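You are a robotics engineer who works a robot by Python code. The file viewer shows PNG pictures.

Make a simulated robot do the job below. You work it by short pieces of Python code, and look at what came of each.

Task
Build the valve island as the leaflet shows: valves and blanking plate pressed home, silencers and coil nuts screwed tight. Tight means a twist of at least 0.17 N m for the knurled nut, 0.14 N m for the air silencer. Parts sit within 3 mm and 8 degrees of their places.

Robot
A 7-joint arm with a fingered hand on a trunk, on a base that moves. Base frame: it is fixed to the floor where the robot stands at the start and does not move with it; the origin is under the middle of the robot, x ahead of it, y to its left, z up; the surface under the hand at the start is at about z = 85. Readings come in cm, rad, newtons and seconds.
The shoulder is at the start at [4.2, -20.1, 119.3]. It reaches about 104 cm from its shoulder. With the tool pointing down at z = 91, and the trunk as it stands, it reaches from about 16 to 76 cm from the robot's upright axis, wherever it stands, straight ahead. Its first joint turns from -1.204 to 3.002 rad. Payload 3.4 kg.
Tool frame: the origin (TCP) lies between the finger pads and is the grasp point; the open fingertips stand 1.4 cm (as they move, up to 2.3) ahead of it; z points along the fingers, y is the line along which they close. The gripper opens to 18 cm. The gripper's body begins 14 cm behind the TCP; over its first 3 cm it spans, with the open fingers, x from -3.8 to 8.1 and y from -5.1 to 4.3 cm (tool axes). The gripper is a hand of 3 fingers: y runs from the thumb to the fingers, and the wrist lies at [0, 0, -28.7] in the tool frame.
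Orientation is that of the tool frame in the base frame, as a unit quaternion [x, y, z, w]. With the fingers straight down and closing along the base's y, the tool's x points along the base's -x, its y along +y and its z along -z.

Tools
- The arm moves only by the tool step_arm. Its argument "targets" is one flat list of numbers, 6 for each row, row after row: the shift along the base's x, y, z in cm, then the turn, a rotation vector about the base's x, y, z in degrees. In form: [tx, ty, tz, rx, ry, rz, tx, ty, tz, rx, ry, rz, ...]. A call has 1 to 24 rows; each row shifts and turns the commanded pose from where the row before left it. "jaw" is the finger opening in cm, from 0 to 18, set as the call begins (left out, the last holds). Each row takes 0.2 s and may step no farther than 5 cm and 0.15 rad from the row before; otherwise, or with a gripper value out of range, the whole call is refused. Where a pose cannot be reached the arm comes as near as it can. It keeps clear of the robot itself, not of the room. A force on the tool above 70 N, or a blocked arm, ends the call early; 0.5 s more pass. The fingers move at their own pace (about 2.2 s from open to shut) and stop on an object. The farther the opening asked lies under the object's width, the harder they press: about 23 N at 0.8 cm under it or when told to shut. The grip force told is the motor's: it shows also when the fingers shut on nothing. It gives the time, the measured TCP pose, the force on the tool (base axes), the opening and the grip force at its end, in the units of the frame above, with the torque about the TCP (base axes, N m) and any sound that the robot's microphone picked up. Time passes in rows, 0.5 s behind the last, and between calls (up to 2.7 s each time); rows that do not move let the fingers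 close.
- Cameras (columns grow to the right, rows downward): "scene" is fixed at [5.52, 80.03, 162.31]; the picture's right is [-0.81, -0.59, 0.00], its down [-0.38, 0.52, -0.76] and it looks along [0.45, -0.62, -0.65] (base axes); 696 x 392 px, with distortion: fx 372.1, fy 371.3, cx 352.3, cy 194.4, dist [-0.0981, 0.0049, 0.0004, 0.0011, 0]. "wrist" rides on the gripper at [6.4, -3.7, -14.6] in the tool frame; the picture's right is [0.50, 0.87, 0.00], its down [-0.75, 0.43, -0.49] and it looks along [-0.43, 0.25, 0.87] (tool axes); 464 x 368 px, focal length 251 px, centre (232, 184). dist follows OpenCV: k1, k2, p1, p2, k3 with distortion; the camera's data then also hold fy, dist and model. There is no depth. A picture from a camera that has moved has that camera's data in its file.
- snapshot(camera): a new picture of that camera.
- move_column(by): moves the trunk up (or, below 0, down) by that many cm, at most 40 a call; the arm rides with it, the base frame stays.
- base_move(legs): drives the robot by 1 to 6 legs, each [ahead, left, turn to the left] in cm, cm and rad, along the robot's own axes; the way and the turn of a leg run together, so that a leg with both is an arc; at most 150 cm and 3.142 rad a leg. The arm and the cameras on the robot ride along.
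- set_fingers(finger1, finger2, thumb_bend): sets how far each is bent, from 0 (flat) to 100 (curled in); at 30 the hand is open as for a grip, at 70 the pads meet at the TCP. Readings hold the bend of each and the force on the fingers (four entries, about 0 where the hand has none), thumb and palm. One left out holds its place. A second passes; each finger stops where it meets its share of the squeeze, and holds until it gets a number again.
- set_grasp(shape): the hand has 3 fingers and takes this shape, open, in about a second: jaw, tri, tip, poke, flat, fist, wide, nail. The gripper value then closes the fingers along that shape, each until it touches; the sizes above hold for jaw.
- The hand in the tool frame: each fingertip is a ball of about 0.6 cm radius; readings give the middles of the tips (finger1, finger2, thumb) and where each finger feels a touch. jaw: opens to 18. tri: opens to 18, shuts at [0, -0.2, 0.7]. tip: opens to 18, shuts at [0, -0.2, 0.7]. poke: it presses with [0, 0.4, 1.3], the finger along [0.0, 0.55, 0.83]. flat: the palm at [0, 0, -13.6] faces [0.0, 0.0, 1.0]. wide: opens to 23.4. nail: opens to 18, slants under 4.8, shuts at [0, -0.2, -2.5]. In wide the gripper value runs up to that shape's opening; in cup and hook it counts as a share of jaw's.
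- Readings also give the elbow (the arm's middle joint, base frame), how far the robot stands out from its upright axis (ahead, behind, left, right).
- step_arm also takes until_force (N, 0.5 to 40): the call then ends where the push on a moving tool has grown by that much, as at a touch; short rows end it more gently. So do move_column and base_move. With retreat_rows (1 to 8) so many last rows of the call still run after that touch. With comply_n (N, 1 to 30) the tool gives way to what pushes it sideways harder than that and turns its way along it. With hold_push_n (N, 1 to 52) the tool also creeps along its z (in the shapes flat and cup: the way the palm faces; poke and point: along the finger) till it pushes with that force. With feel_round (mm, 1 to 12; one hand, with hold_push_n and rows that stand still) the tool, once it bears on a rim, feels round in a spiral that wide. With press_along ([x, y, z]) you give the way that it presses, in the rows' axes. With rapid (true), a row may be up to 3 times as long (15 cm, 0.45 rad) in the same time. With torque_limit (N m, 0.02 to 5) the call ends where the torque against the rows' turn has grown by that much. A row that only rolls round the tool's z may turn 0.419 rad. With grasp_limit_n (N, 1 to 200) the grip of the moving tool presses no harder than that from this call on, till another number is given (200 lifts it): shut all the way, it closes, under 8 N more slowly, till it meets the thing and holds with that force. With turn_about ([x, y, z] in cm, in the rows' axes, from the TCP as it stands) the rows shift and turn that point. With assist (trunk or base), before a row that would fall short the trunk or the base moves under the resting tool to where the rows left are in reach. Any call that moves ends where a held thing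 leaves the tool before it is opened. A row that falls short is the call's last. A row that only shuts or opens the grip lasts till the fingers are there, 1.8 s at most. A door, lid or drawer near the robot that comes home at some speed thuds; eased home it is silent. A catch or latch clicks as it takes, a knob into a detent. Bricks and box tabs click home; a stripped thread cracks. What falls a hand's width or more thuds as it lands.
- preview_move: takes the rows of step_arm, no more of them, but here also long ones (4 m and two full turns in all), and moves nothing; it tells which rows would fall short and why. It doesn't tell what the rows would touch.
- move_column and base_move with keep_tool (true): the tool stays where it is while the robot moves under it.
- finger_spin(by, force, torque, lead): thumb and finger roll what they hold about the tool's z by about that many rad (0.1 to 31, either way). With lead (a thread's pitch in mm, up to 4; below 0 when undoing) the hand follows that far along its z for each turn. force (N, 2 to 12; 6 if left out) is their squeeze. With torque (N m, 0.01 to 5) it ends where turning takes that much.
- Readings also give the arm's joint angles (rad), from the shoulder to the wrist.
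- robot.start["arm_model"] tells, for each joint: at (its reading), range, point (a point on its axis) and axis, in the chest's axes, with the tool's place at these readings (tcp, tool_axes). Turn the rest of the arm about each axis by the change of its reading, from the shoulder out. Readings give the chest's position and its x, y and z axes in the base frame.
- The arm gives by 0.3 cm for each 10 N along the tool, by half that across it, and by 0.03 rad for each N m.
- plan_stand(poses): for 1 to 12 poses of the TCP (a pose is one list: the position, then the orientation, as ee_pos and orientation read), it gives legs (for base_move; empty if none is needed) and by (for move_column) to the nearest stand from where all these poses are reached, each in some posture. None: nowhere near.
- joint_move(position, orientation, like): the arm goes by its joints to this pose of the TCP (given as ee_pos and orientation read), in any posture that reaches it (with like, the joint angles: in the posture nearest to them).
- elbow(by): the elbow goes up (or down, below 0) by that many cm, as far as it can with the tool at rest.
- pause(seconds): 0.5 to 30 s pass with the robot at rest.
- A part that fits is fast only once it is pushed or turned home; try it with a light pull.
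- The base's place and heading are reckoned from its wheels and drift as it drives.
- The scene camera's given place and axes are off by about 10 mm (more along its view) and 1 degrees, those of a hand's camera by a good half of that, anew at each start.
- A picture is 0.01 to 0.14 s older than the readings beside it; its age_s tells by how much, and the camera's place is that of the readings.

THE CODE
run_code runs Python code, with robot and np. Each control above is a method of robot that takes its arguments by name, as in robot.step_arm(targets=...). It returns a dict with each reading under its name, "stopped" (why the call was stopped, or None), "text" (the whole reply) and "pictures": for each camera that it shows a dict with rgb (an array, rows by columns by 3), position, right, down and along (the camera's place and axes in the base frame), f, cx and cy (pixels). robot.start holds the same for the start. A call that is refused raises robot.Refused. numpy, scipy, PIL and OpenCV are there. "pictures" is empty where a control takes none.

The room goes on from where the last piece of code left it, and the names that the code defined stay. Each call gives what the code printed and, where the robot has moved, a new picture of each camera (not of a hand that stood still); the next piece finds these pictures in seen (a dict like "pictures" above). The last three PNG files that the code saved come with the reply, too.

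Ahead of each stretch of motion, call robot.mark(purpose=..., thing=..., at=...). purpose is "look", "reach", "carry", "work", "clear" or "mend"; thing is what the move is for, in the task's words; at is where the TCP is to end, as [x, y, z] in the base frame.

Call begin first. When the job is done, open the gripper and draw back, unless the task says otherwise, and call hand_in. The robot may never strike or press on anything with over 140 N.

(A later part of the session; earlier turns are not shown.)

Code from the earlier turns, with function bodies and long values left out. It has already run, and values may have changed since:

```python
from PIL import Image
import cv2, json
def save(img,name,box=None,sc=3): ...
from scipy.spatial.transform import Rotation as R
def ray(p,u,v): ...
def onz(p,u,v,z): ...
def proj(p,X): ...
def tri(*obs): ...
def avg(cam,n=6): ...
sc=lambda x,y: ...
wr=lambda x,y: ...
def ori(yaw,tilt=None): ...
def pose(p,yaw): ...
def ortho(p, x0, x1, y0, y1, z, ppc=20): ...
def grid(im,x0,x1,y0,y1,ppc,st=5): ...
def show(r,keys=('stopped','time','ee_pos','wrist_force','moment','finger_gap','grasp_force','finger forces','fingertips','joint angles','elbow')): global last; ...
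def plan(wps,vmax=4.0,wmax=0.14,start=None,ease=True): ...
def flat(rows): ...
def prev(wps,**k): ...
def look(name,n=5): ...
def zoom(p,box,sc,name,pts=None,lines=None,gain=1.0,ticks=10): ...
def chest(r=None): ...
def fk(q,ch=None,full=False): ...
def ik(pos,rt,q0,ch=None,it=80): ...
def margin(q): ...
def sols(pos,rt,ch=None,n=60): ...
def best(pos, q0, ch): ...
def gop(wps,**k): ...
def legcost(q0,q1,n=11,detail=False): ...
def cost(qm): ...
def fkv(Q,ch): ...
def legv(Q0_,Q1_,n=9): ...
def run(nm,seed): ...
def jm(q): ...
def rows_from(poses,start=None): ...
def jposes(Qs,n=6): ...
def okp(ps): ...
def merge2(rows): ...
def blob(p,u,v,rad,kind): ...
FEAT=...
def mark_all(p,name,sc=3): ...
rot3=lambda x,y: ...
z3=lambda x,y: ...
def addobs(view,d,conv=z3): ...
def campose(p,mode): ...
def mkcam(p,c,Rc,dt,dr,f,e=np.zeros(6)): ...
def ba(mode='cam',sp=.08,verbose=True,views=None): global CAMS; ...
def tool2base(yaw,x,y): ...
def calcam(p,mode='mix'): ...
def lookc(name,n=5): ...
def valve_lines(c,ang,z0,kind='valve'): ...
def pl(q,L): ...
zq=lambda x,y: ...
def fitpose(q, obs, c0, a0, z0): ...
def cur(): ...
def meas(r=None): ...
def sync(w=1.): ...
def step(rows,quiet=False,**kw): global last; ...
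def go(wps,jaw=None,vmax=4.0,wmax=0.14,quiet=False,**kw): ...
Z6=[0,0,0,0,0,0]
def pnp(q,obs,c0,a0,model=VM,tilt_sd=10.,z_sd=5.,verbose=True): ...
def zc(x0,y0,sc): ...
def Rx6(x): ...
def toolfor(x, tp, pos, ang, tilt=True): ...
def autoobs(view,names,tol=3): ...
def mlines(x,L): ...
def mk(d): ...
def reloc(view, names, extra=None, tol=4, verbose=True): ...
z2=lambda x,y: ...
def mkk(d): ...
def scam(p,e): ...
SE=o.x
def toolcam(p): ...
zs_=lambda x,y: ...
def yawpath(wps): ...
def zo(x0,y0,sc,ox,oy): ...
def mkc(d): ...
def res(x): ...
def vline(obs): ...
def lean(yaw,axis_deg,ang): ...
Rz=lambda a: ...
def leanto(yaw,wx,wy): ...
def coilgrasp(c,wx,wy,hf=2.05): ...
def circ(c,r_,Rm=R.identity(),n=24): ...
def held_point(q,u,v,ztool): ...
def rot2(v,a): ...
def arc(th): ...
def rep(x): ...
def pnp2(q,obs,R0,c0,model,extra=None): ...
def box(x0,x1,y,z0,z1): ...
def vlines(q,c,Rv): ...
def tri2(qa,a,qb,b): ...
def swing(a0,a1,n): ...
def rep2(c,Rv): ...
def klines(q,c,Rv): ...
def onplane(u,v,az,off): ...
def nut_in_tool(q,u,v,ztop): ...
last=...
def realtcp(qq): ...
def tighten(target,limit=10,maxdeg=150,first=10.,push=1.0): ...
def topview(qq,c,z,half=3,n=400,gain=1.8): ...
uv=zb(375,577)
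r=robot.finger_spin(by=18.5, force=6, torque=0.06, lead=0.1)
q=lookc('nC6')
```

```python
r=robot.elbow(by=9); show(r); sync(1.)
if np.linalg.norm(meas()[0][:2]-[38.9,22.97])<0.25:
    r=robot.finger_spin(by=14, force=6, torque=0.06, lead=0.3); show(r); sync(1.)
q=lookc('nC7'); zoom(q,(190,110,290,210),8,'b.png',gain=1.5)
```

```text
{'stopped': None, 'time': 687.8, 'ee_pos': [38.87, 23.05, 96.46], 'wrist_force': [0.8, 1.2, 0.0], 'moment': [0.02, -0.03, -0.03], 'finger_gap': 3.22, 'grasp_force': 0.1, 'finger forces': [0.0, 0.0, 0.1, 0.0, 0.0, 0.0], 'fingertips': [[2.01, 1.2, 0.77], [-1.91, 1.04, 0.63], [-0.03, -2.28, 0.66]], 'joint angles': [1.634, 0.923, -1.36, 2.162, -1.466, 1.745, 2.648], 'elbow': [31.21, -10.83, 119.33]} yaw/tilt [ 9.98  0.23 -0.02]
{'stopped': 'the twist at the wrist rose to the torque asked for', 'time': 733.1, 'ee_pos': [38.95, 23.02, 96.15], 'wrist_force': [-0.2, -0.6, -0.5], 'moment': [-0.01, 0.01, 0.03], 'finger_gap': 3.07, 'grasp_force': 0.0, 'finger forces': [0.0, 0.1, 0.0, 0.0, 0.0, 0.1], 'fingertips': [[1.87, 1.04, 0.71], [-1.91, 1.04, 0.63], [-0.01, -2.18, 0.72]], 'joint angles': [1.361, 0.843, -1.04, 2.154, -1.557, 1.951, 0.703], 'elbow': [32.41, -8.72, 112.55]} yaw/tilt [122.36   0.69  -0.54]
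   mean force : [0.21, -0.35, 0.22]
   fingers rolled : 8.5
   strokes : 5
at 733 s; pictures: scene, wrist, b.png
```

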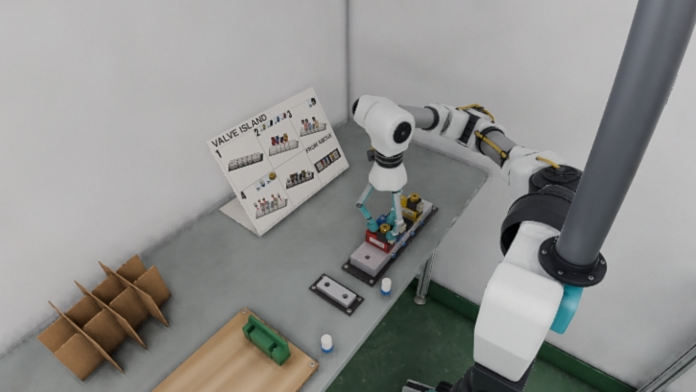

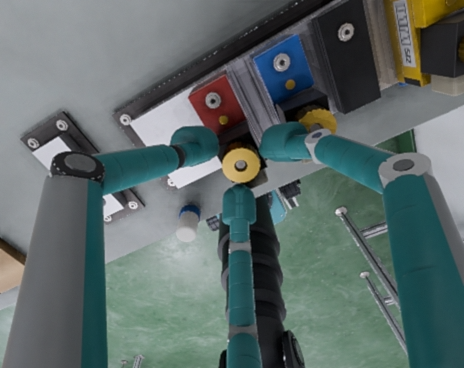

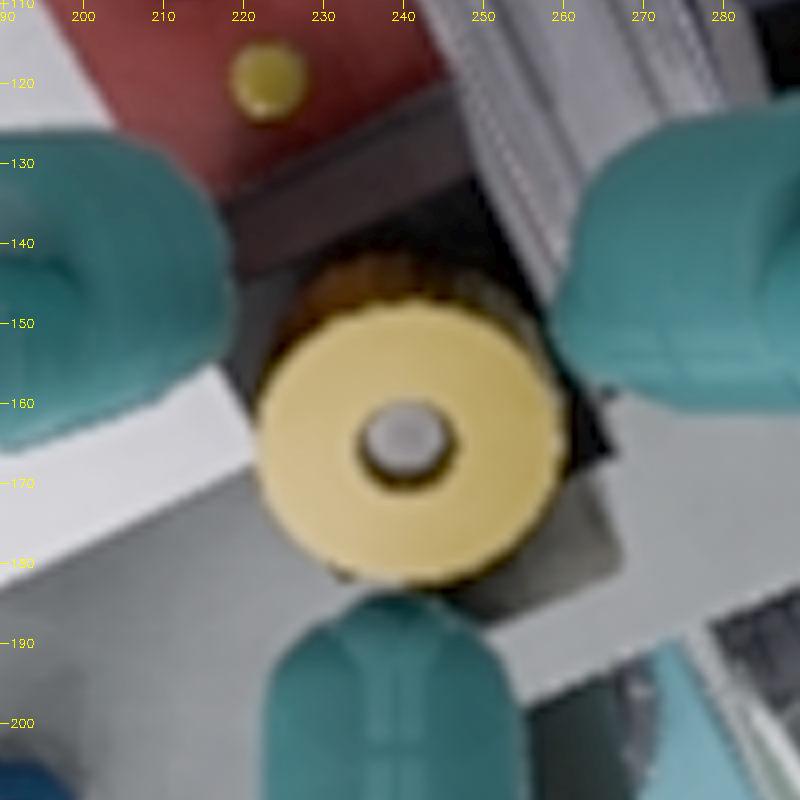

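```python
zb=zc(190,110,8); nt=onz(toolcam(q),*zb(407,445),.28); d=meas()[1].apply([nt[0],nt[1],0]); print(nt,d)
r=step([[d[0]*.8,d[1]*.8,0.12,0,0,0]],quiet=True)
r=tighten(0.2)
q=lookc('nC8'); zoom(q,(190,110,290,210),8,'b.png',gain=1.5)
```

```text
[0.065 0.089 0.28 ] [-0.041 -0.103  0.001]
grip [9.4, 8.7, 0.1, 0.0, 9.2, 0.0] [0.41, 0.11, 0.17] [-0.01, -0.01, 0.01] [[1.17, 0.71, 0.66], [-1.1, 0.59, 0.7], [0.01, -1.19, 0.66]]
10.0 [0.02, -0.01, 0.14] [-0.34, 0.98, -0.1] [39.02, 22.97, 96.2] None None [10.5, 8.9, 0.1, 0.0, 10.2, 0.0]
16.5 [0.01, -0.01, 0.17] [0.59, 0.27, -0.51] [39.01, 22.96, 96.18] None None [10.6, 9.2, 0.0, 0.0, 10.6, 0.0]
20.0 [-0.04, 0.03, 0.16] [0.56, -0.59, 0.05] [39.03, 23.0, 96.17] None None [10.9, 9.9, 0.0, 0.0, 10.1, 0.0]
24.5 [-0.02, 0.0, 0.18] [-0.25, -0.42, 0.33] [38.94, 22.91, 96.16] None None [10.2, 11.3, 0.1, 0.1, 9.1, 0.0]
27.0 [0.03, -0.01, 0.07] [0.01, 0.97, 0.03] [38.98, 23.08, 96.29] None None [10.4, 8.5, 0.0, 0.1, 9.7, 0.1]
39.0 [0.02, 0.03, -0.05] [0.98, 3.24, 2.12] [39.01, 23.06, 96.15] None None [11.5, 7.6, 0.1, 0.1, 9.7, 0.0]
51.0 [-0.01, 0.04, 0.12] [1.14, 2.1, 2.12] [39.04, 23.03, 96.15] None None [11.2, 7.9, 0.1, 0.0, 10.3, 0.0]
59.5 [-0.01, -0.01, 0.12] [-0.17, -1.85, 0.49] [38.86, 23.0, 96.08] None None [10.7, 11.0, 0.0, 0.0, 9.0, 0.0]
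68.0 [0.07, 0.04, 0.02] [-0.86, 0.31, -0.1] [38.91, 23.05, 96.07] None None [11.3, 7.8, 0.0, 0.0, 9.1, 0.0]
80.0 [0.02, 0.03, 0.11] [0.49, 0.78, 2.87] [39.0, 22.97, 96.18] None None [11.5, 7.9, 0.0, 0.1, 10.3, 0.0]
89.5 [0.0, 0.01, 0.11] [-2.28, -0.65, 1.92] [38.86, 22.94, 96.13] None None [8.2, 10.0, 0.0, 0.0, 10.1, 0.1]
99.0 [0.0, 0.0, 0.09] [-0.36, -0.63, 0.28] [38.89, 22.95, 96.12] None None [10.4, 8.1, 0.0, 0.0, 9.0, 0.0]
110.5 [0.02, 0.0, 0.12] [1.68, 0.13, 0.49] [38.89, 22.89, 96.13] None None [10.4, 9.6, 0.1, 0.1, 9.9, 0.1]
119.0 [-0.01, 0.01, 0.18] [-2.6, -1.85, 0.43] [38.67, 23.06, 96.13] None None [10.5, 11.5, 0.1, 0.0, 9.0, 0.0]
121.5 [0.0, 0.01, 0.11] [-1.38, -1.4, 0.91] [38.78, 22.9, 96.13] None None [11.9, 10.4, 0.1, 0.1, 6.8, 0.1]
131.0 [-0.01, -0.01, 0.12] [1.56, -0.49, 0.39] [38.83, 22.94, 96.14] None None [10.1, 10.1, 0.1, 0.0, 7.2, 0.0]
139.5 [0.0, 0.02, -0.02] None [38.86, 23.09, 96.22] stopped in row 3: the force on the tool changed by as much as was asked; the commanded pose now lies on the row's line, as far along as the tool got None [10.3, 9.9, 0.0, 0.0, 7.3, 0.1]
151.5 [0.07, -0.01, 0.02] None [38.79, 23.42, 96.16] stopped in row 3: the force on the tool changed by as much as was asked; the commanded pose now lies on the row's line, as far along as the tool got None [9.9, 10.5, 0.1, 0.0, 8.6, 0.1]
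[[0.87, 0.67, 0.66], [-0.96, 0.75, 0.68], [0.01, -1.23, 0.76]]
at 760 s; pictures: scene, wrist, b.png
```

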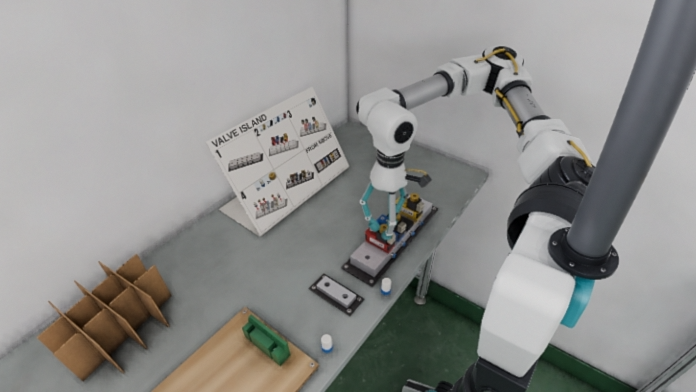

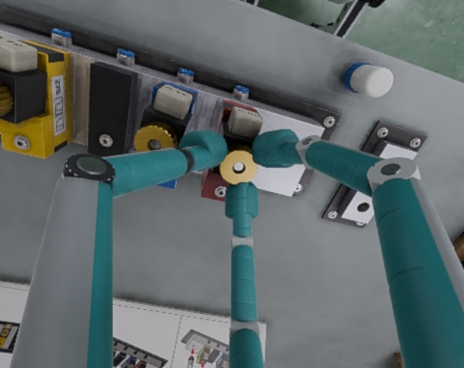

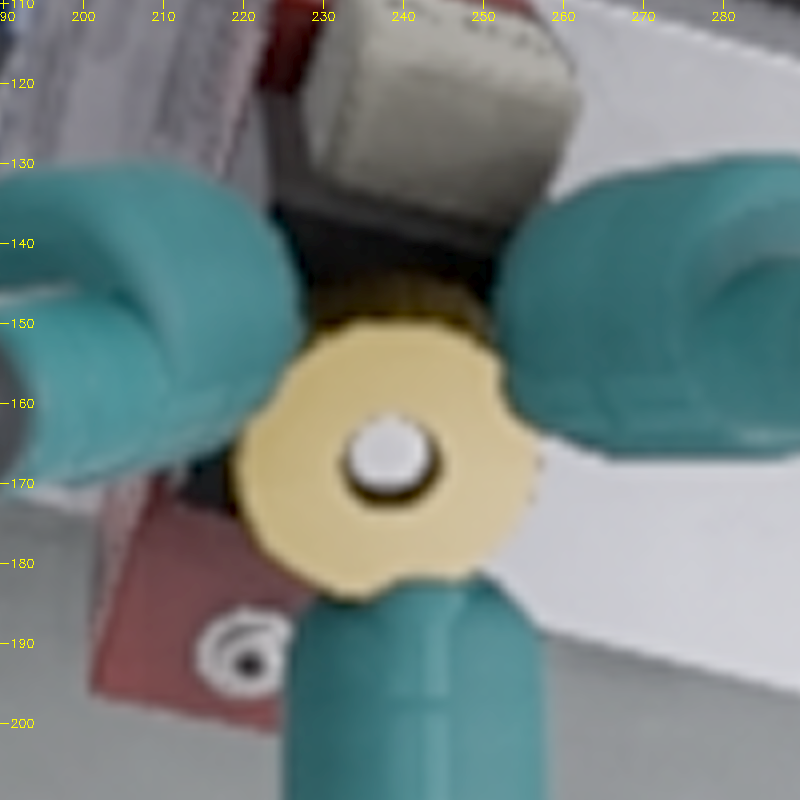

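```python
print(last['wrist_force'],last['joint angles'],last['elbow'])
r=step([Z6]*2,jaw=3.6,quiet=True); sync(1.)
print(r['mean force'],r.get('heard'))
r=gop([([38.93,22.98,96.36],ori(60))],wmax=.14,until_force=3)
q=lookc('nC9'); q=reloc('nC9',['K_btn','Y_btn','holeL']); print(realtcp(q)); zoom(q,(190,110,290,210),8,'b.png',gain=1.5,pts=np.r_[proj(toolcam(q),np.array([[0,0,.4]])),proj(q,np.array([[38.95,22.98,95.87]]))])
```

```text
[1.2, -0.3, 3.8] [1.976, 0.916, -1.85, 2.161, -1.395, 1.452, 3.014] [29.35, -10.55, 128.55]
[0.25, 0.1, 0.77] None
{'stopped': None, 'time': 764.7, 'ee_pos': [38.97, 23.04, 96.25], 'wrist_force': [0.2, -0.8, -0.2], 'moment': [-0.02, 0.01, -0.06], 'finger_gap': 3.61, 'grasp_force': 0.1, 'finger forces': [0.0, 0.0, 0.1, 0.0, 0.0, 0.1], 'fingertips': [[2.11, 1.27, 0.68], [-2.07, 1.28, 0.69], [0.0, -2.35, 0.69]], 'joint angles': [1.883, 0.932, -1.768, 2.159, -1.442, 1.497, 1.737], 'elbow': [29.23, -10.85, 127.41]} yaw/tilt [59.9  0.  -0. ]
   joints allow a turn about the tool's z of : [1.222, -4.712]
   est [38.938 22.992 96.338] dev [ 0.04  0.06 -0.11]
miss nC9 Y_btn [ 143.867 -157.765] (np.float64(156.52866661642946), np.float64(-157.76453529395536))
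reloc [-0.101  0.022  0.092] [ 0.032  0.026 -0.045] {'K_btn': [0.1, -0.1], 'holeL': [-0.1, 0.2]}
[38.882 23.034 96.324]
at 765 s; pictures: scene, wrist, b.png
```

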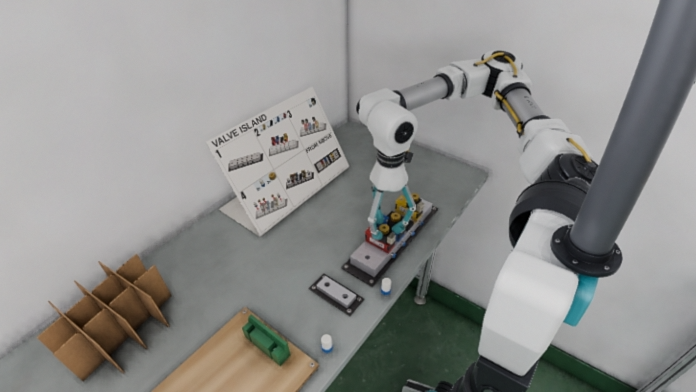

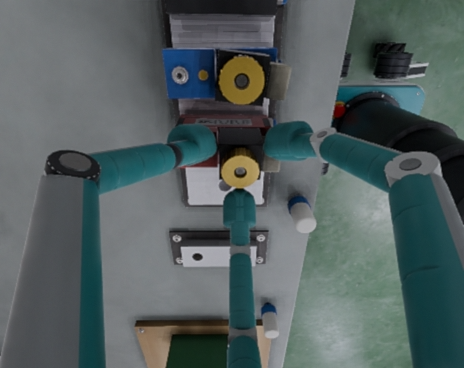

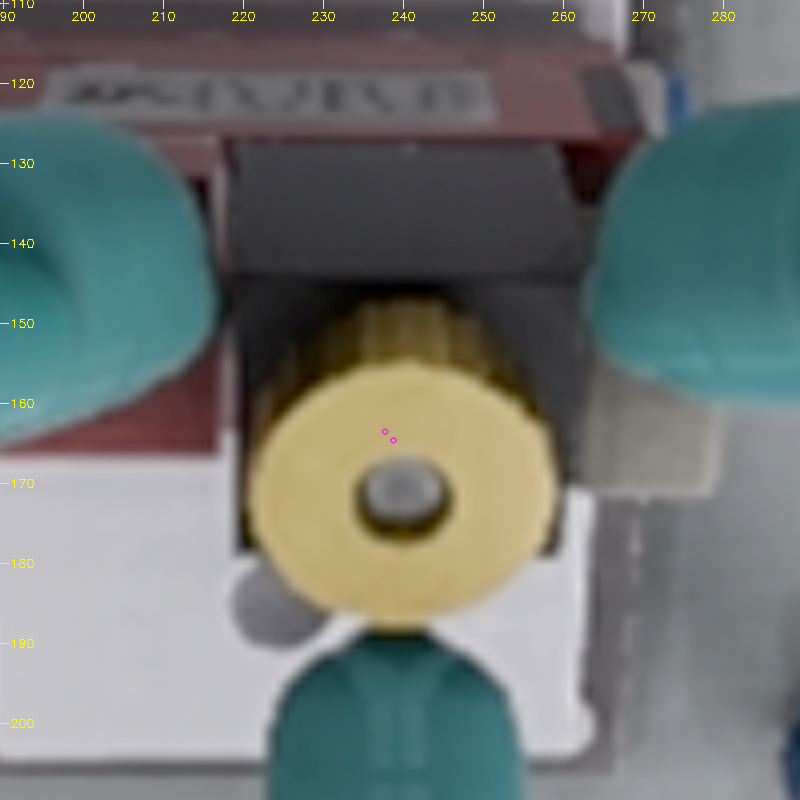

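```python
zoom(q,(150,20,330,220),4.6,'b.png',gain=1.4,lines=vlines(q,np.array([40.15,22.99,88.95]),R.from_euler('z',180,degrees=True)))
s=avg('scene',8); sq=scam(s,SE); zoom(sq,(345,195,425,275),11,'a.png',gain=1.3,lines=vlines(sq,np.array([40.15,22.99,88.95]),R.from_euler('z',180,degrees=True)))
q8=reloc('nC8',['K_btn','Y_btn','m_s1','sm_h1']); print(realtcp(q8),onz(q8,238.3,167.2,95.87), onz(q8,220.6,192,92.83))
```

```text
reloc [-0.028 -0.033  0.   ] [ 0.045  0.004 -0.064] {'K_btn': [-0.2, -0.1], 'Y_btn': [0.2, -0.1], 'm_s1': [0.1, -0.0], 'sm_h1': [-0.0, 0.2]}
[38.862 23.414 96.143] [38.993 23.427 95.87 ] [42.973 23.248 92.83 ]
at 765 s; pictures: b.png, a.png
```

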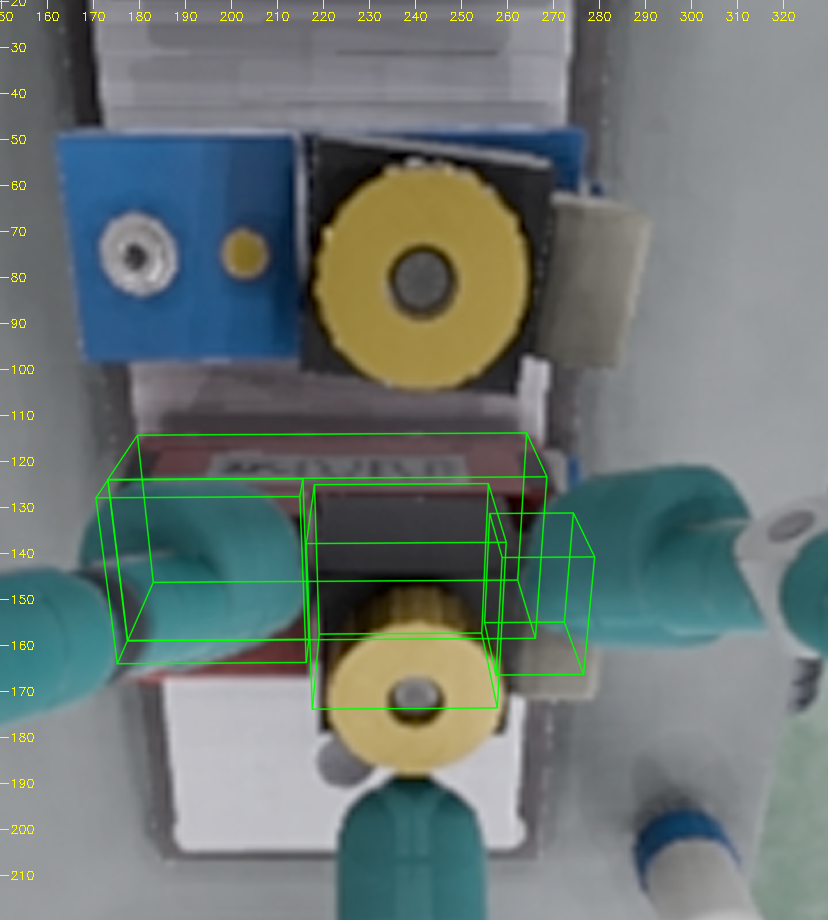

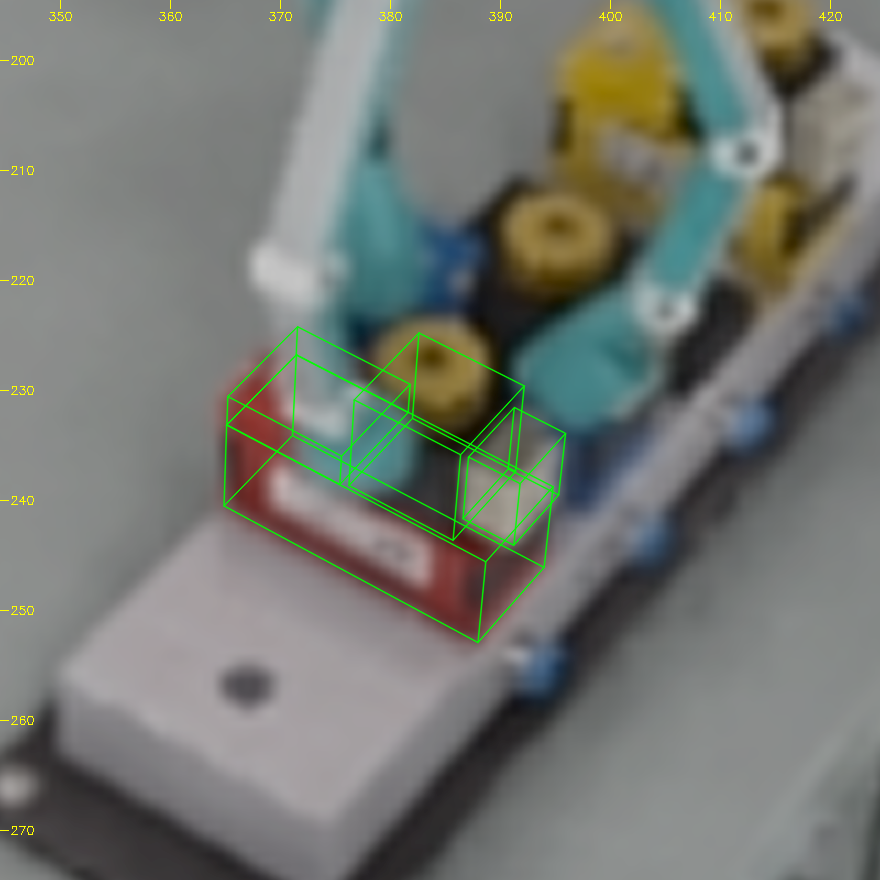

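```python
robot.mark(purpose="mend", thing="red valve", at=[38.93,22.98,95.9])
r=step([[-0.04,0.26,0,0,0,0]]*2,quiet=True)
r=step([Z6]*4,jaw=0,grasp_limit_n=12)
r=step([[0.02,-0.07,-0.1,0,0,0]]*6+[Z6]*2,until_force=16)
q=lookc('nC10'); q=reloc('nC10',['K_btn','holeL','B_btn']); print(realtcp(q)); zoom(q,(150,20,330,220),4.6,'b.png',gain=1.4,lines=vlines(q,np.array([40.15,22.99,88.95]),R.from_euler('z',180,degrees=True)))
```

```text
{'stopped': None, 'time': 767.2, 'ee_pos': [38.82, 23.32, 96.19], 'wrist_force': [0.4, -0.5, -0.3], 'moment': [-0.05, 0.03, 0.01], 'finger_gap': 2.16, 'grasp_force': 8.7, 'finger forces': [7.1, 6.1, 0.0, 0.1, 9.3, 0.0], 'fingertips': [[1.48, 1.16, 0.8], [-1.37, 0.73, 0.7], [0.02, -1.85, 0.62]], 'joint angles': [1.881, 0.916, -1.766, 2.161, -1.442, 1.496, 1.756], 'elbow': [29.77, -10.46, 127.51]} yaw/tilt [59.84  0.06  0.1 ]
   mean force : [0.61, 0.05, 0.2]
   touch : [[1.67, 0.78, 1.58], [-0.9, 0.66, 0.57], [0.14, -1.73, 1.16]]
   joints allow a turn about the tool's z of : [1.222, -4.712]
   est [38.84  23.448 96.286] dev [-0.024 -0.16  -0.12 ]
{'stopped': None, 'time': 769.3, 'ee_pos': [38.87, 23.08, 95.89], 'wrist_force': [-2.0, 1.3, 8.7], 'moment': [-0.06, 0.15, -0.06], 'finger_gap': 2.33, 'grasp_force': 11.7, 'finger forces': [14.9, 9.5, 0.0, 0.0, 12.4, 0.0], 'fingertips': [[1.48, 1.23, 0.82], [-1.01, 0.77, 0.5], [-0.02, -1.7, 0.69]], 'joint angles': [1.874, 0.929, -1.768, 2.155, -1.445, 1.496, 1.737], 'elbow': [29.67, -10.74, 127.12]} yaw/tilt [59.9   0.1  -0.06]
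   mean force : [-1.35, 0.09, 9.25]
   touch : [[1.49, 0.88, 1.39], [-0.69, 0.43, 0.46], [0.22, -1.46, 0.95]]
   joints allow a turn about the tool's z of : [1.222, -4.712]
   est [38.942 23.038 95.727] dev [-0.09   0.052  0.204]
miss nC10 K_btn [192.928 -16.26 ] (np.float64(185.98513085134928), np.float64(-16.287289319496864))
reloc [ 0.151  0.151 -0.376] [-0.006 -0.086 -0.142] {'holeL': [-1.8, -0.2], 'B_btn': [0.4, 0.1]}
[39.119 23.245 95.322]
at 769 s; pictures: scene, wrist, b.png
```

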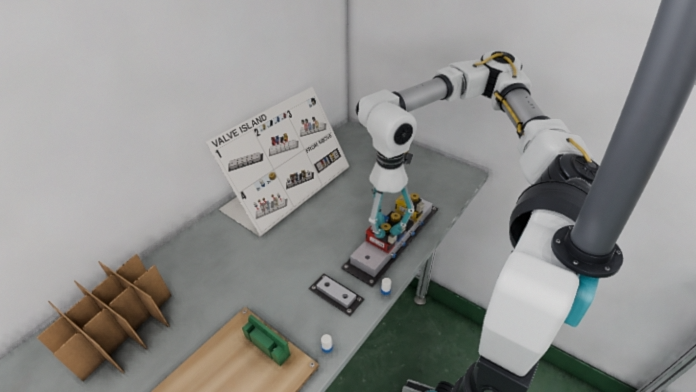

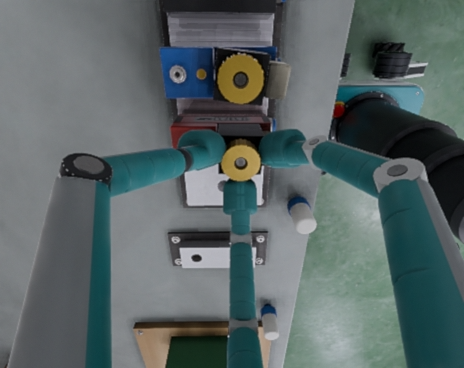

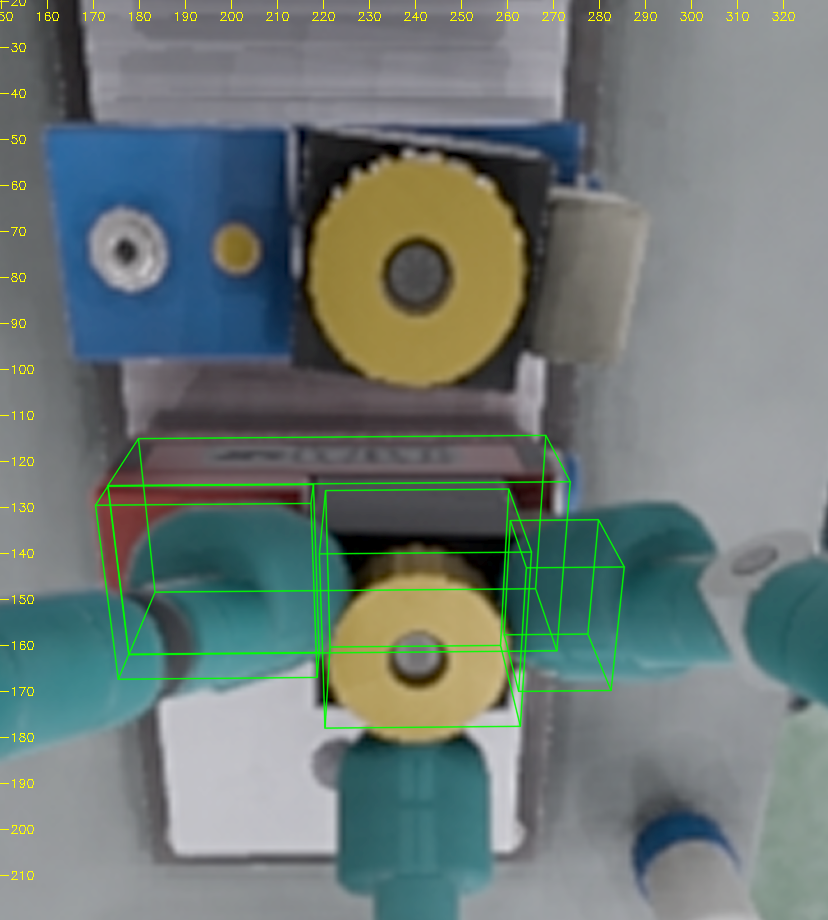

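```python
zb=zc(150,20,4.6)
FEAT['B_nut']=(np.array([38.97,17.98,95.87]),0,None); FEAT['Y_nut']=(np.array([38.93,8.02,95.87]),0,None)
q=reloc('nC10',['B_btn','sm_h1'],extra={'B_nut':zb(417,277)}); print(realtcp(q),'red nut',onz(q,*zb(417,659),95.87))
q9=reloc('nC9',['B_btn','sm_h1'],extra={'B_nut':zb(423,281)}); print(realtcp(q9),'red nut before',onz(q9,*zb(415,699),95.95))
```

```text
reloc [0.053 0.104 0.099] [ 0.012 -0.017  0.005] {'B_btn': [-0.2, -0.2], 'sm_h1': [0.1, 0.0], 'B_nut': [0.1, 0.2]}
[38.985 23.2   95.801] red nut [38.905 22.858 95.87 ]
reloc [ 0.083  0.117 -0.098] [-0.046  0.023  0.046] {'B_btn': [0.0, -0.2], 'sm_h1': [0.3, -0.1], 'B_nut': [-0.1, 0.3]}
[39.055 23.109 96.123] red nut before [38.983 23.508 95.95 ]
at 769 s; pictures: none, as the robot has not moved
```

```python
r=step([[0.01,0.035,-0.12,0,0,0]]*3+[[0,0,-0.1,0,0,0]]*2+[Z6]*2,until_force=15)
q=lookc('nC11'); zoom(q,(150,20,330,220),4.6,'b.png',gain=1.4,lines=vlines(q,np.array([40.15,22.99,88.95]),R.from_euler('z',180,degrees=True)))
```

```text
{'stopped': None, 'time': 770.9, 'ee_pos': [38.93, 23.23, 95.85], 'wrist_force': [-1.6, 1.0, 17.9], 'moment': [-0.11, 0.12, -0.08], 'finger_gap': 2.44, 'grasp_force': 11.8, 'finger forces': [18.2, 9.1, 0.1, 0.0, 16.2, 0.0], 'fingertips': [[1.59, 1.13, 0.66], [-1.05, 0.67, 0.5], [-0.01, -1.67, 0.6]], 'joint angles': [1.869, 0.923, -1.768, 2.15, -1.45, 1.494, 1.738], 'elbow': [29.75, -11.0, 127.04]} yaw/tilt [59.9   0.1  -0.06]
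   mean force : [-1.68, 0.89, 17.43]
   touch : [[1.64, 1.0, 1.27], [-0.68, 0.47, 0.5], [0.22, -1.52, 0.94]]
   joints allow a turn about the tool's z of : [1.222, -4.712]
   est [38.93 23.23 95.85] dev [-0.042  0.087  0.683]
at 771 s; pictures: scene, wrist, b.png
```

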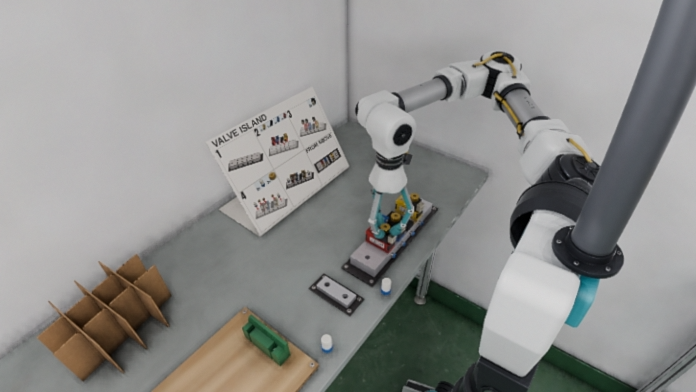

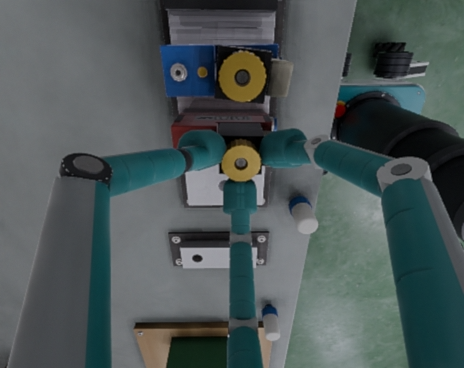

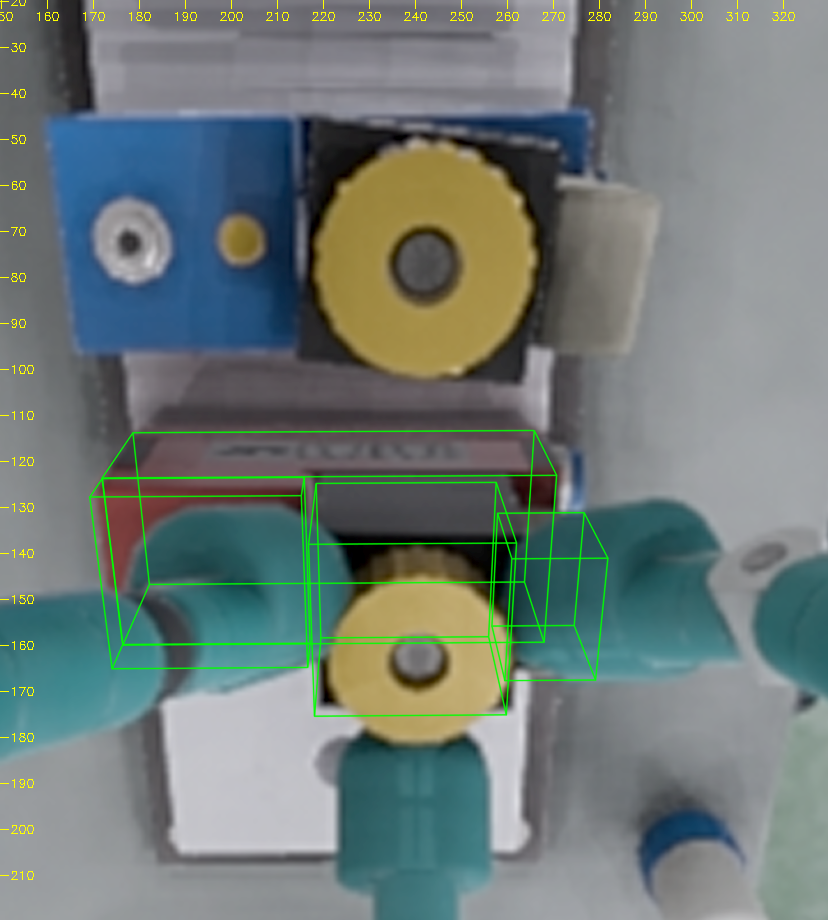

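```python
r=step([[0,0,.3,0,0,0],[0,0,.25,0,0,0]],quiet=True)
r=step([[0,-0.05,.1,0,0,0],[0,-.12,.2,0,0,0],[0,-.1,.12,0,0,0]],jaw=3.6); sync(1.)
q=lookc('nC12'); zoom(q,(150,20,330,220),4.6,'b.png',gain=1.4,lines=vlines(q,np.array([40.15,22.99,88.95]),R.from_euler('z',180,degrees=True)))
```

```text
{'stopped': None, 'time': 772.7, 'ee_pos': [38.96, 22.93, 95.9], 'wrist_force': [0.3, 0.3, 0.8], 'moment': [0.02, 0.0, -0.02], 'finger_gap': 3.46, 'grasp_force': 0.0, 'finger forces': [0.0, 0.0, 0.0, 0.0, 0.0, 0.0], 'fingertips': [[2.0, 1.54, 0.73], [-1.63, 0.98, 0.58], [0.03, -2.19, 0.71]], 'joint angles': [1.873, 0.935, -1.763, 2.159, -1.449, 1.497, 1.735], 'elbow': [29.17, -11.12, 127.01]} yaw/tilt [59.9  -0.04  0.16]
   joints allow a turn about the tool's z of : [1.222, -4.712]
   est [38.96 22.93 95.9 ] dev [ 0.032 -0.032 -0.818]
at 773 s; pictures: scene, wrist, b.png
```

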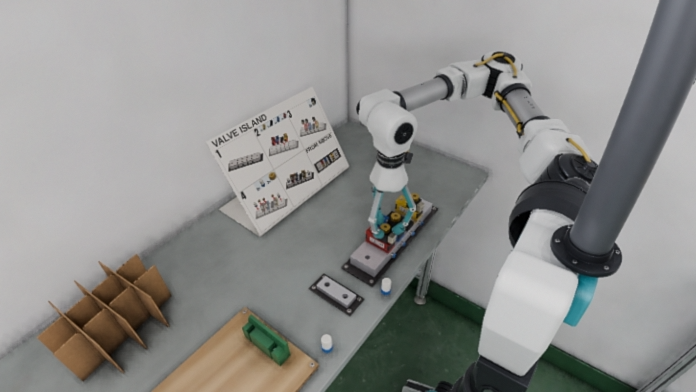

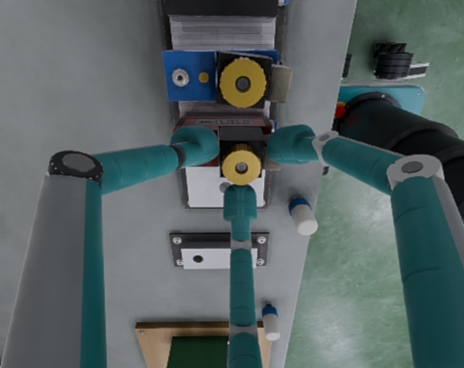

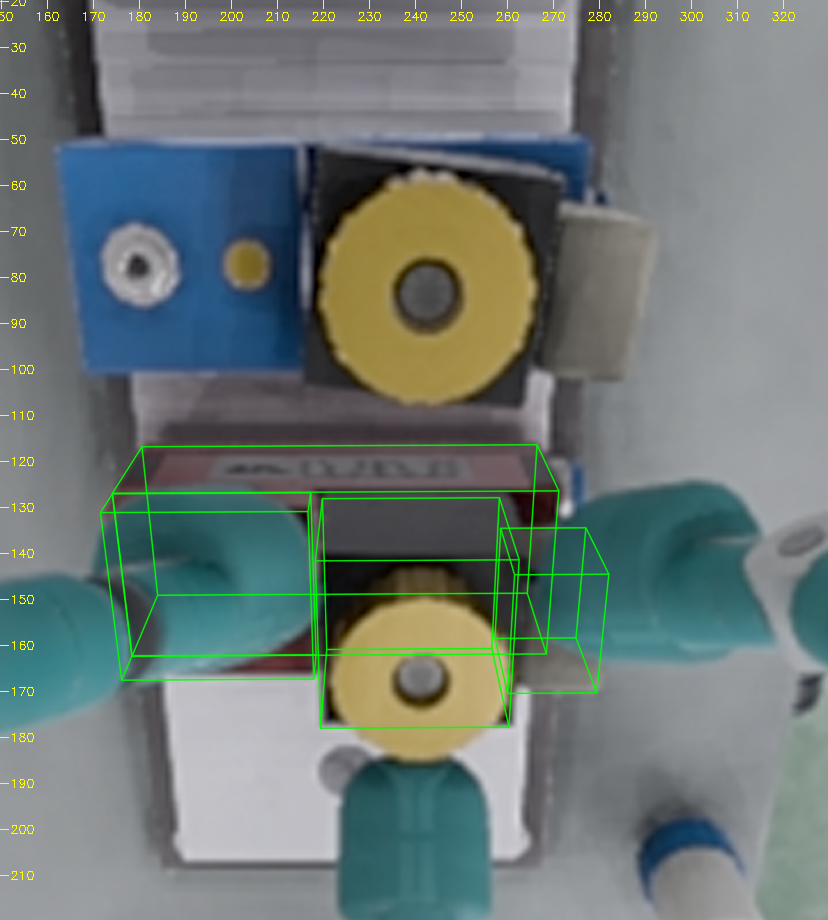

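```python
def tighten(target,limit=10,maxdeg=50,first=10.,push=1.5,k=.012):
    global last
    tot=0; best=0
    r=step([Z6]*4,jaw=0,grasp_limit_n=limit,quiet=True); print('grip',r['finger forces'],r['mean force'],r['moment'],r.get('touch'),r['ee_pos'])
    if min(r['finger forces'][0],r['finger forces'][1],r['finger forces'][4])<.5*limit or np.linalg.norm(r['mean force'][:2])>3: print('poor grip'); return r
    deg=first
    while tot<maxdeg:
        F=np.array(r.get('mean force',r['wrist_force'])); sh=np.clip(np.r_[F[:2]/40,(F[2]-push)/35],-.1,.1)
        n=max(2,int(np.ceil(deg/3.5)))
        r=step([[*(sh/n),0,0,-deg/n]]*n+[Z6]*2,torque_limit=target*1.25,until_force=4,quiet=True); tot+=deg
        m=r['moment'][2]; print(round(tot,1),r['moment'],r.get('mean force'),r['ee_pos'],r['stopped'],r.get('heard'),r['finger forces'])
        if r.get('heard') or r['stopped']: break
        if m<best-.05: print('slipped'); break
        best=max(best,m)
        if m>=target-.01:
            rr=robot.pause(seconds=.5); m=(m+rr['moment'][2])/2; print('   again',rr['moment'],rr['mean force'])
            if m>=target-.003: break
        deg=float(np.clip((target+.005-m)/k,2.5,12))
    print(r.get('touch'))
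    return r
zb=zc(150,20,4.6); nt=onz(toolcam(q),*zb(421,681),.02); d=meas()[1].apply([nt[0],nt[1],0]); print(nt,d)
robot.mark(purpose="work", thing="knurled nut", at=[38.93,22.98,96.26])
r=step([[d[0]*.4,d[1]*.4,0.19,0,0,0]]*2)
r=tighten(0.2,limit=14)
q=lookc('nC13'); zoom(q,(150,20,330,220),4.6,'b.png',gain=1.4,lines=vlines(q,np.array([40.15,22.99,88.95]),R.from_euler('z',180,degrees=True)))
```

```text
[0.039 0.145 0.02 ] [-0.145  0.039 -0.   ]
{'stopped': None, 'time': 773.6, 'ee_pos': [38.86, 22.95, 96.38], 'wrist_force': [-0.9, 0.1, 0.0], 'moment': [0.02, 0.0, 0.0], 'finger_gap': 3.68, 'grasp_force': 0.1, 'finger forces': [0.1, 0.1, 0.0, 0.0, 0.0, 0.1], 'fingertips': [[2.07, 1.33, 0.7], [-1.96, 1.2, 0.71], [-0.01, -2.43, 0.69]], 'joint angles': [1.88, 0.934, -1.758, 2.161, -1.44, 1.504, 1.738], 'elbow': [29.35, -10.95, 127.18]} yaw/tilt [59.9  -0.04  0.16]
   joints allow a turn about the tool's z of : [1.222, -4.712]
   est [38.847 22.959 96.3  ] dev [ 0.016 -0.011  0.1  ]
grip [10.9, 11.0, 0.1, 0.0, 11.3, 0.0] [-0.19, 0.04, 0.33] [-0.01, -0.02, -0.04] [[1.1, 0.69, 0.64], [-0.97, 0.65, 0.62], [-0.01, -1.37, 0.58]] [38.86, 22.95, 96.33]
10.0 [0.06, 0.03, 0.05] [0.72, 1.36, 0.36] [38.9, 22.88, 96.31] None None [13.4, 12.2, 0.1, 0.0, 12.7, 0.0]
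22.0 [-0.03, -0.01, 0.22] [0.58, -0.63, -0.01] [38.87, 23.1, 96.25] None None [13.9, 14.0, 0.1, 0.0, 14.0, 0.1]
   again [-0.02, 0.01, 0.23] [-0.33, -0.83, 0.4]
[[1.07, 0.56, 0.58], [-0.91, 0.74, 0.67], [0.11, -1.3, 0.61]]
at 779 s; pictures: scene, wrist, b.png
```

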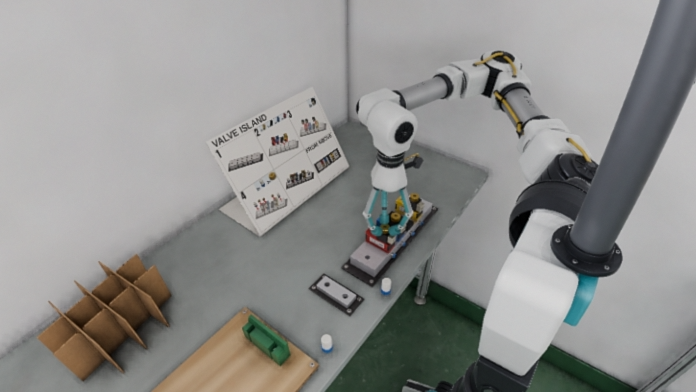

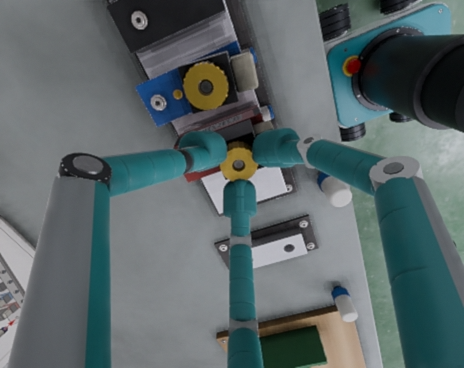

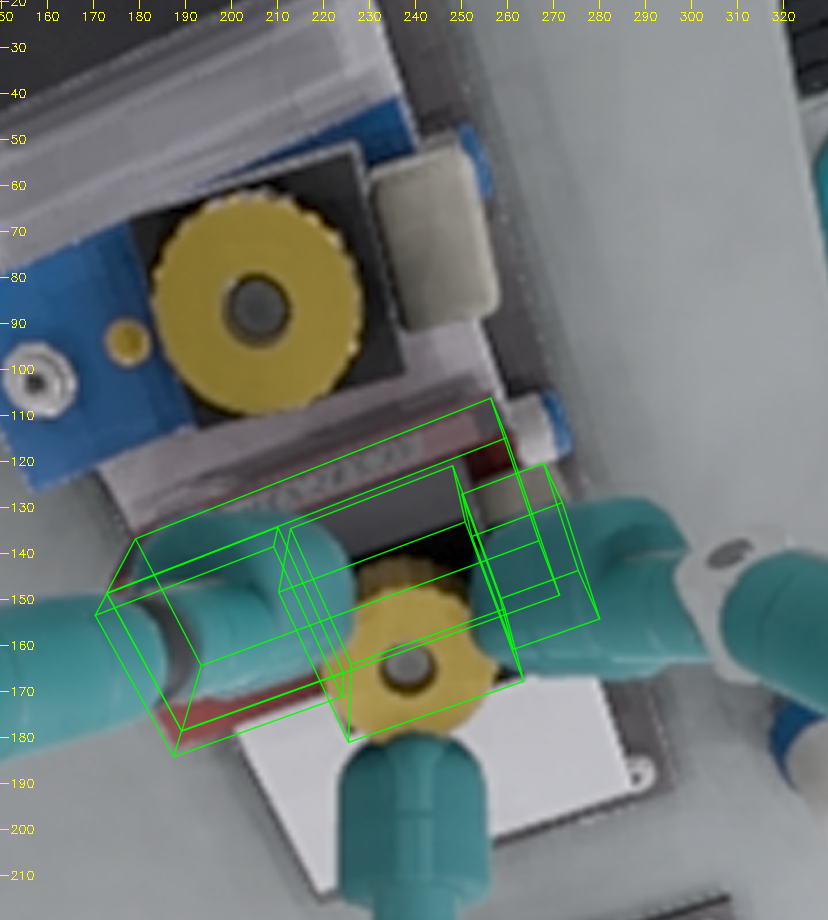

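```python
ims=[]; BX={}
for n,S in [('nC12',[32,32.5]),('nC8',[32,32.5]),('nC7',[32,32.5]),('nC12',[34,52.5]),('nC13',[34,52.5]),('nB6',[34,52.5])]:
    qq=CAMS[n]; c=proj(qq,np.array([[*S,87.8]]))[0]; x0,y0=int(c[0]-32),int(c[1]-32); BX[(n,S[0])]=(x0,y0)
    im=zoom(qq,(x0,y0,x0+64,y0+64),7,None,gain=1.2); cv2.putText(im,n,(5,440),0,.5,(255,0,255),1); ims.append(im)
Image.fromarray(np.vstack([np.hstack(ims[:3]),np.hstack(ims[3:])])).save('a.png'); print(BX)
zoom(sq,(305,265,405,365),8,'b.png',gain=1.1)
```

```text
{('nC12', 32): (266, 180), ('nC8', 32): (327, 49), ('nC7', 32): (157, 186), ('nC12', 34): (236, 287), ('nC13', 34): (308, 270), ('nB6', 34): (345, 277)}
at 779 s; pictures: a.png, b.png
```

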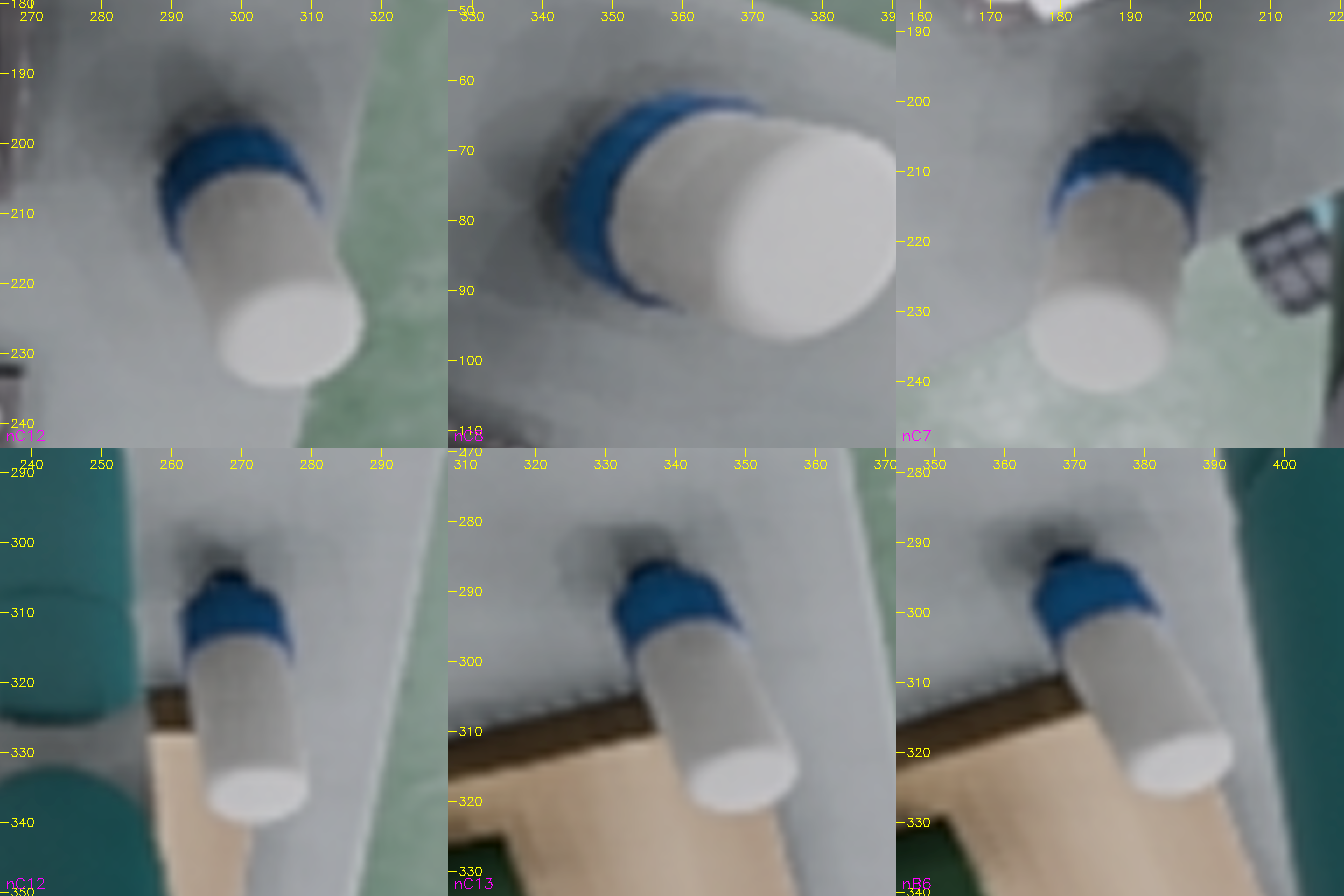

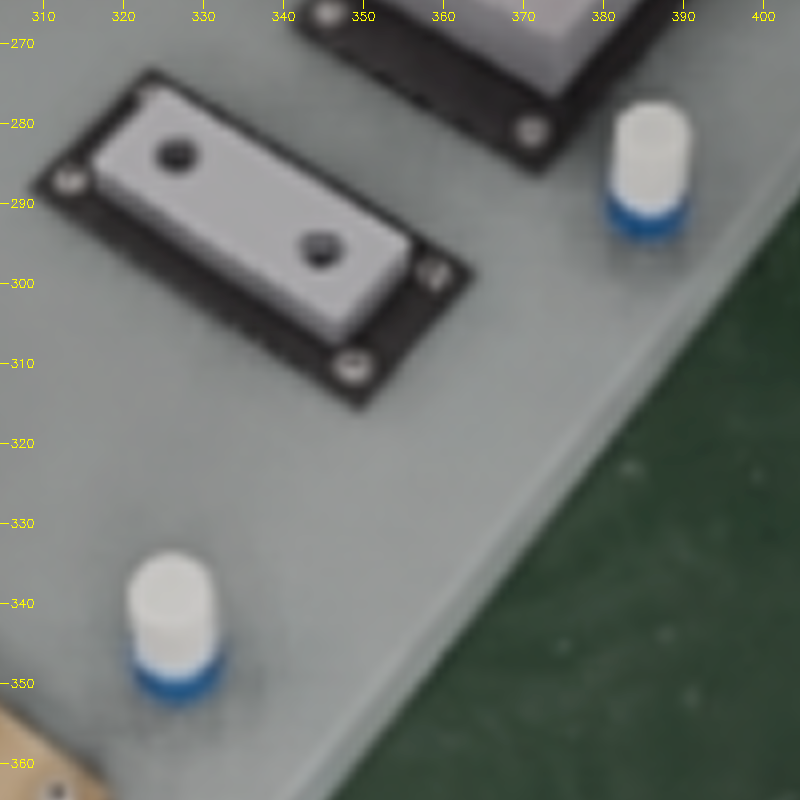

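```python
def px(key,i,j,x,y): x0,y0=BX[key]; return zc(x0,y0,7)(x-448*i,y-448*j)
zs=zc(305,265,8)
oA=[(CAMS['nC12'],*px(('nC12',32),0,0,291,335)),(CAMS['nC8'],*px(('nC8',32),1,0,813,234)),(CAMS['nC7'],*px(('nC7',32),2,0,1099,338))]
print(tri(*oA), tri(*oA,(sq,*zs(653,132))))
oB=[(CAMS['nC12'],*px(('nC12',34),0,1,258,796)),(CAMS['nC13'],*px(('nC13',34),1,1,743,779)),(sq,*zs(171,589))]
print(tri(*oB))
SA=tri(*oA)[0]; SB=tri(*oB)[0]
qq=CAMS['nC12']
print('baseB',onz(qq,*px(('nC12',34),0,1,230,583),85.27))
def sil_lines(qq,S,top):
    L=[]
    for z,rr in [(top,1.08),(top-3.0,1.08),(top-3.0,1.2),(top-4.0,1.2),(85.27,.55)]:
        L+=[tuple(proj(qq,np.array(e))) for e in circ(np.array([S[0],S[1],z]),rr)]
    return L
ims=[]
for n,S,k in [('nC12',SA,32),('nC8',SA,32),('nC7',SA,32),('nC12',SB,34),('nC13',SB,34)]:
    x0,y0=BX[(n,k)]; ims.append(zoom(CAMS[n],(x0,y0,x0+64,y0+64),7,None,gain=1.2,lines=sil_lines(CAMS[n],S,S[2])))
ims.append(zoom(sq,(310,325,342,357),14,None,lines=sil_lines(sq,SB,SB[2])))
Image.fromarray(np.vstack([np.hstack(ims[:3]),np.hstack(ims[3:])])).save('a.png')
```

```text
(array([31.644, 32.843, 89.956]), [0.06, 0.01, 0.05]) (array([31.642, 32.869, 89.926]), [0.07, 0.02, 0.04, 0.03])
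(array([33.684, 52.865, 90.001]), [0.08, 0.11, 0.05])
baseB [33.611 52.986 85.27 ]
at 779 s; pictures: a.png
```

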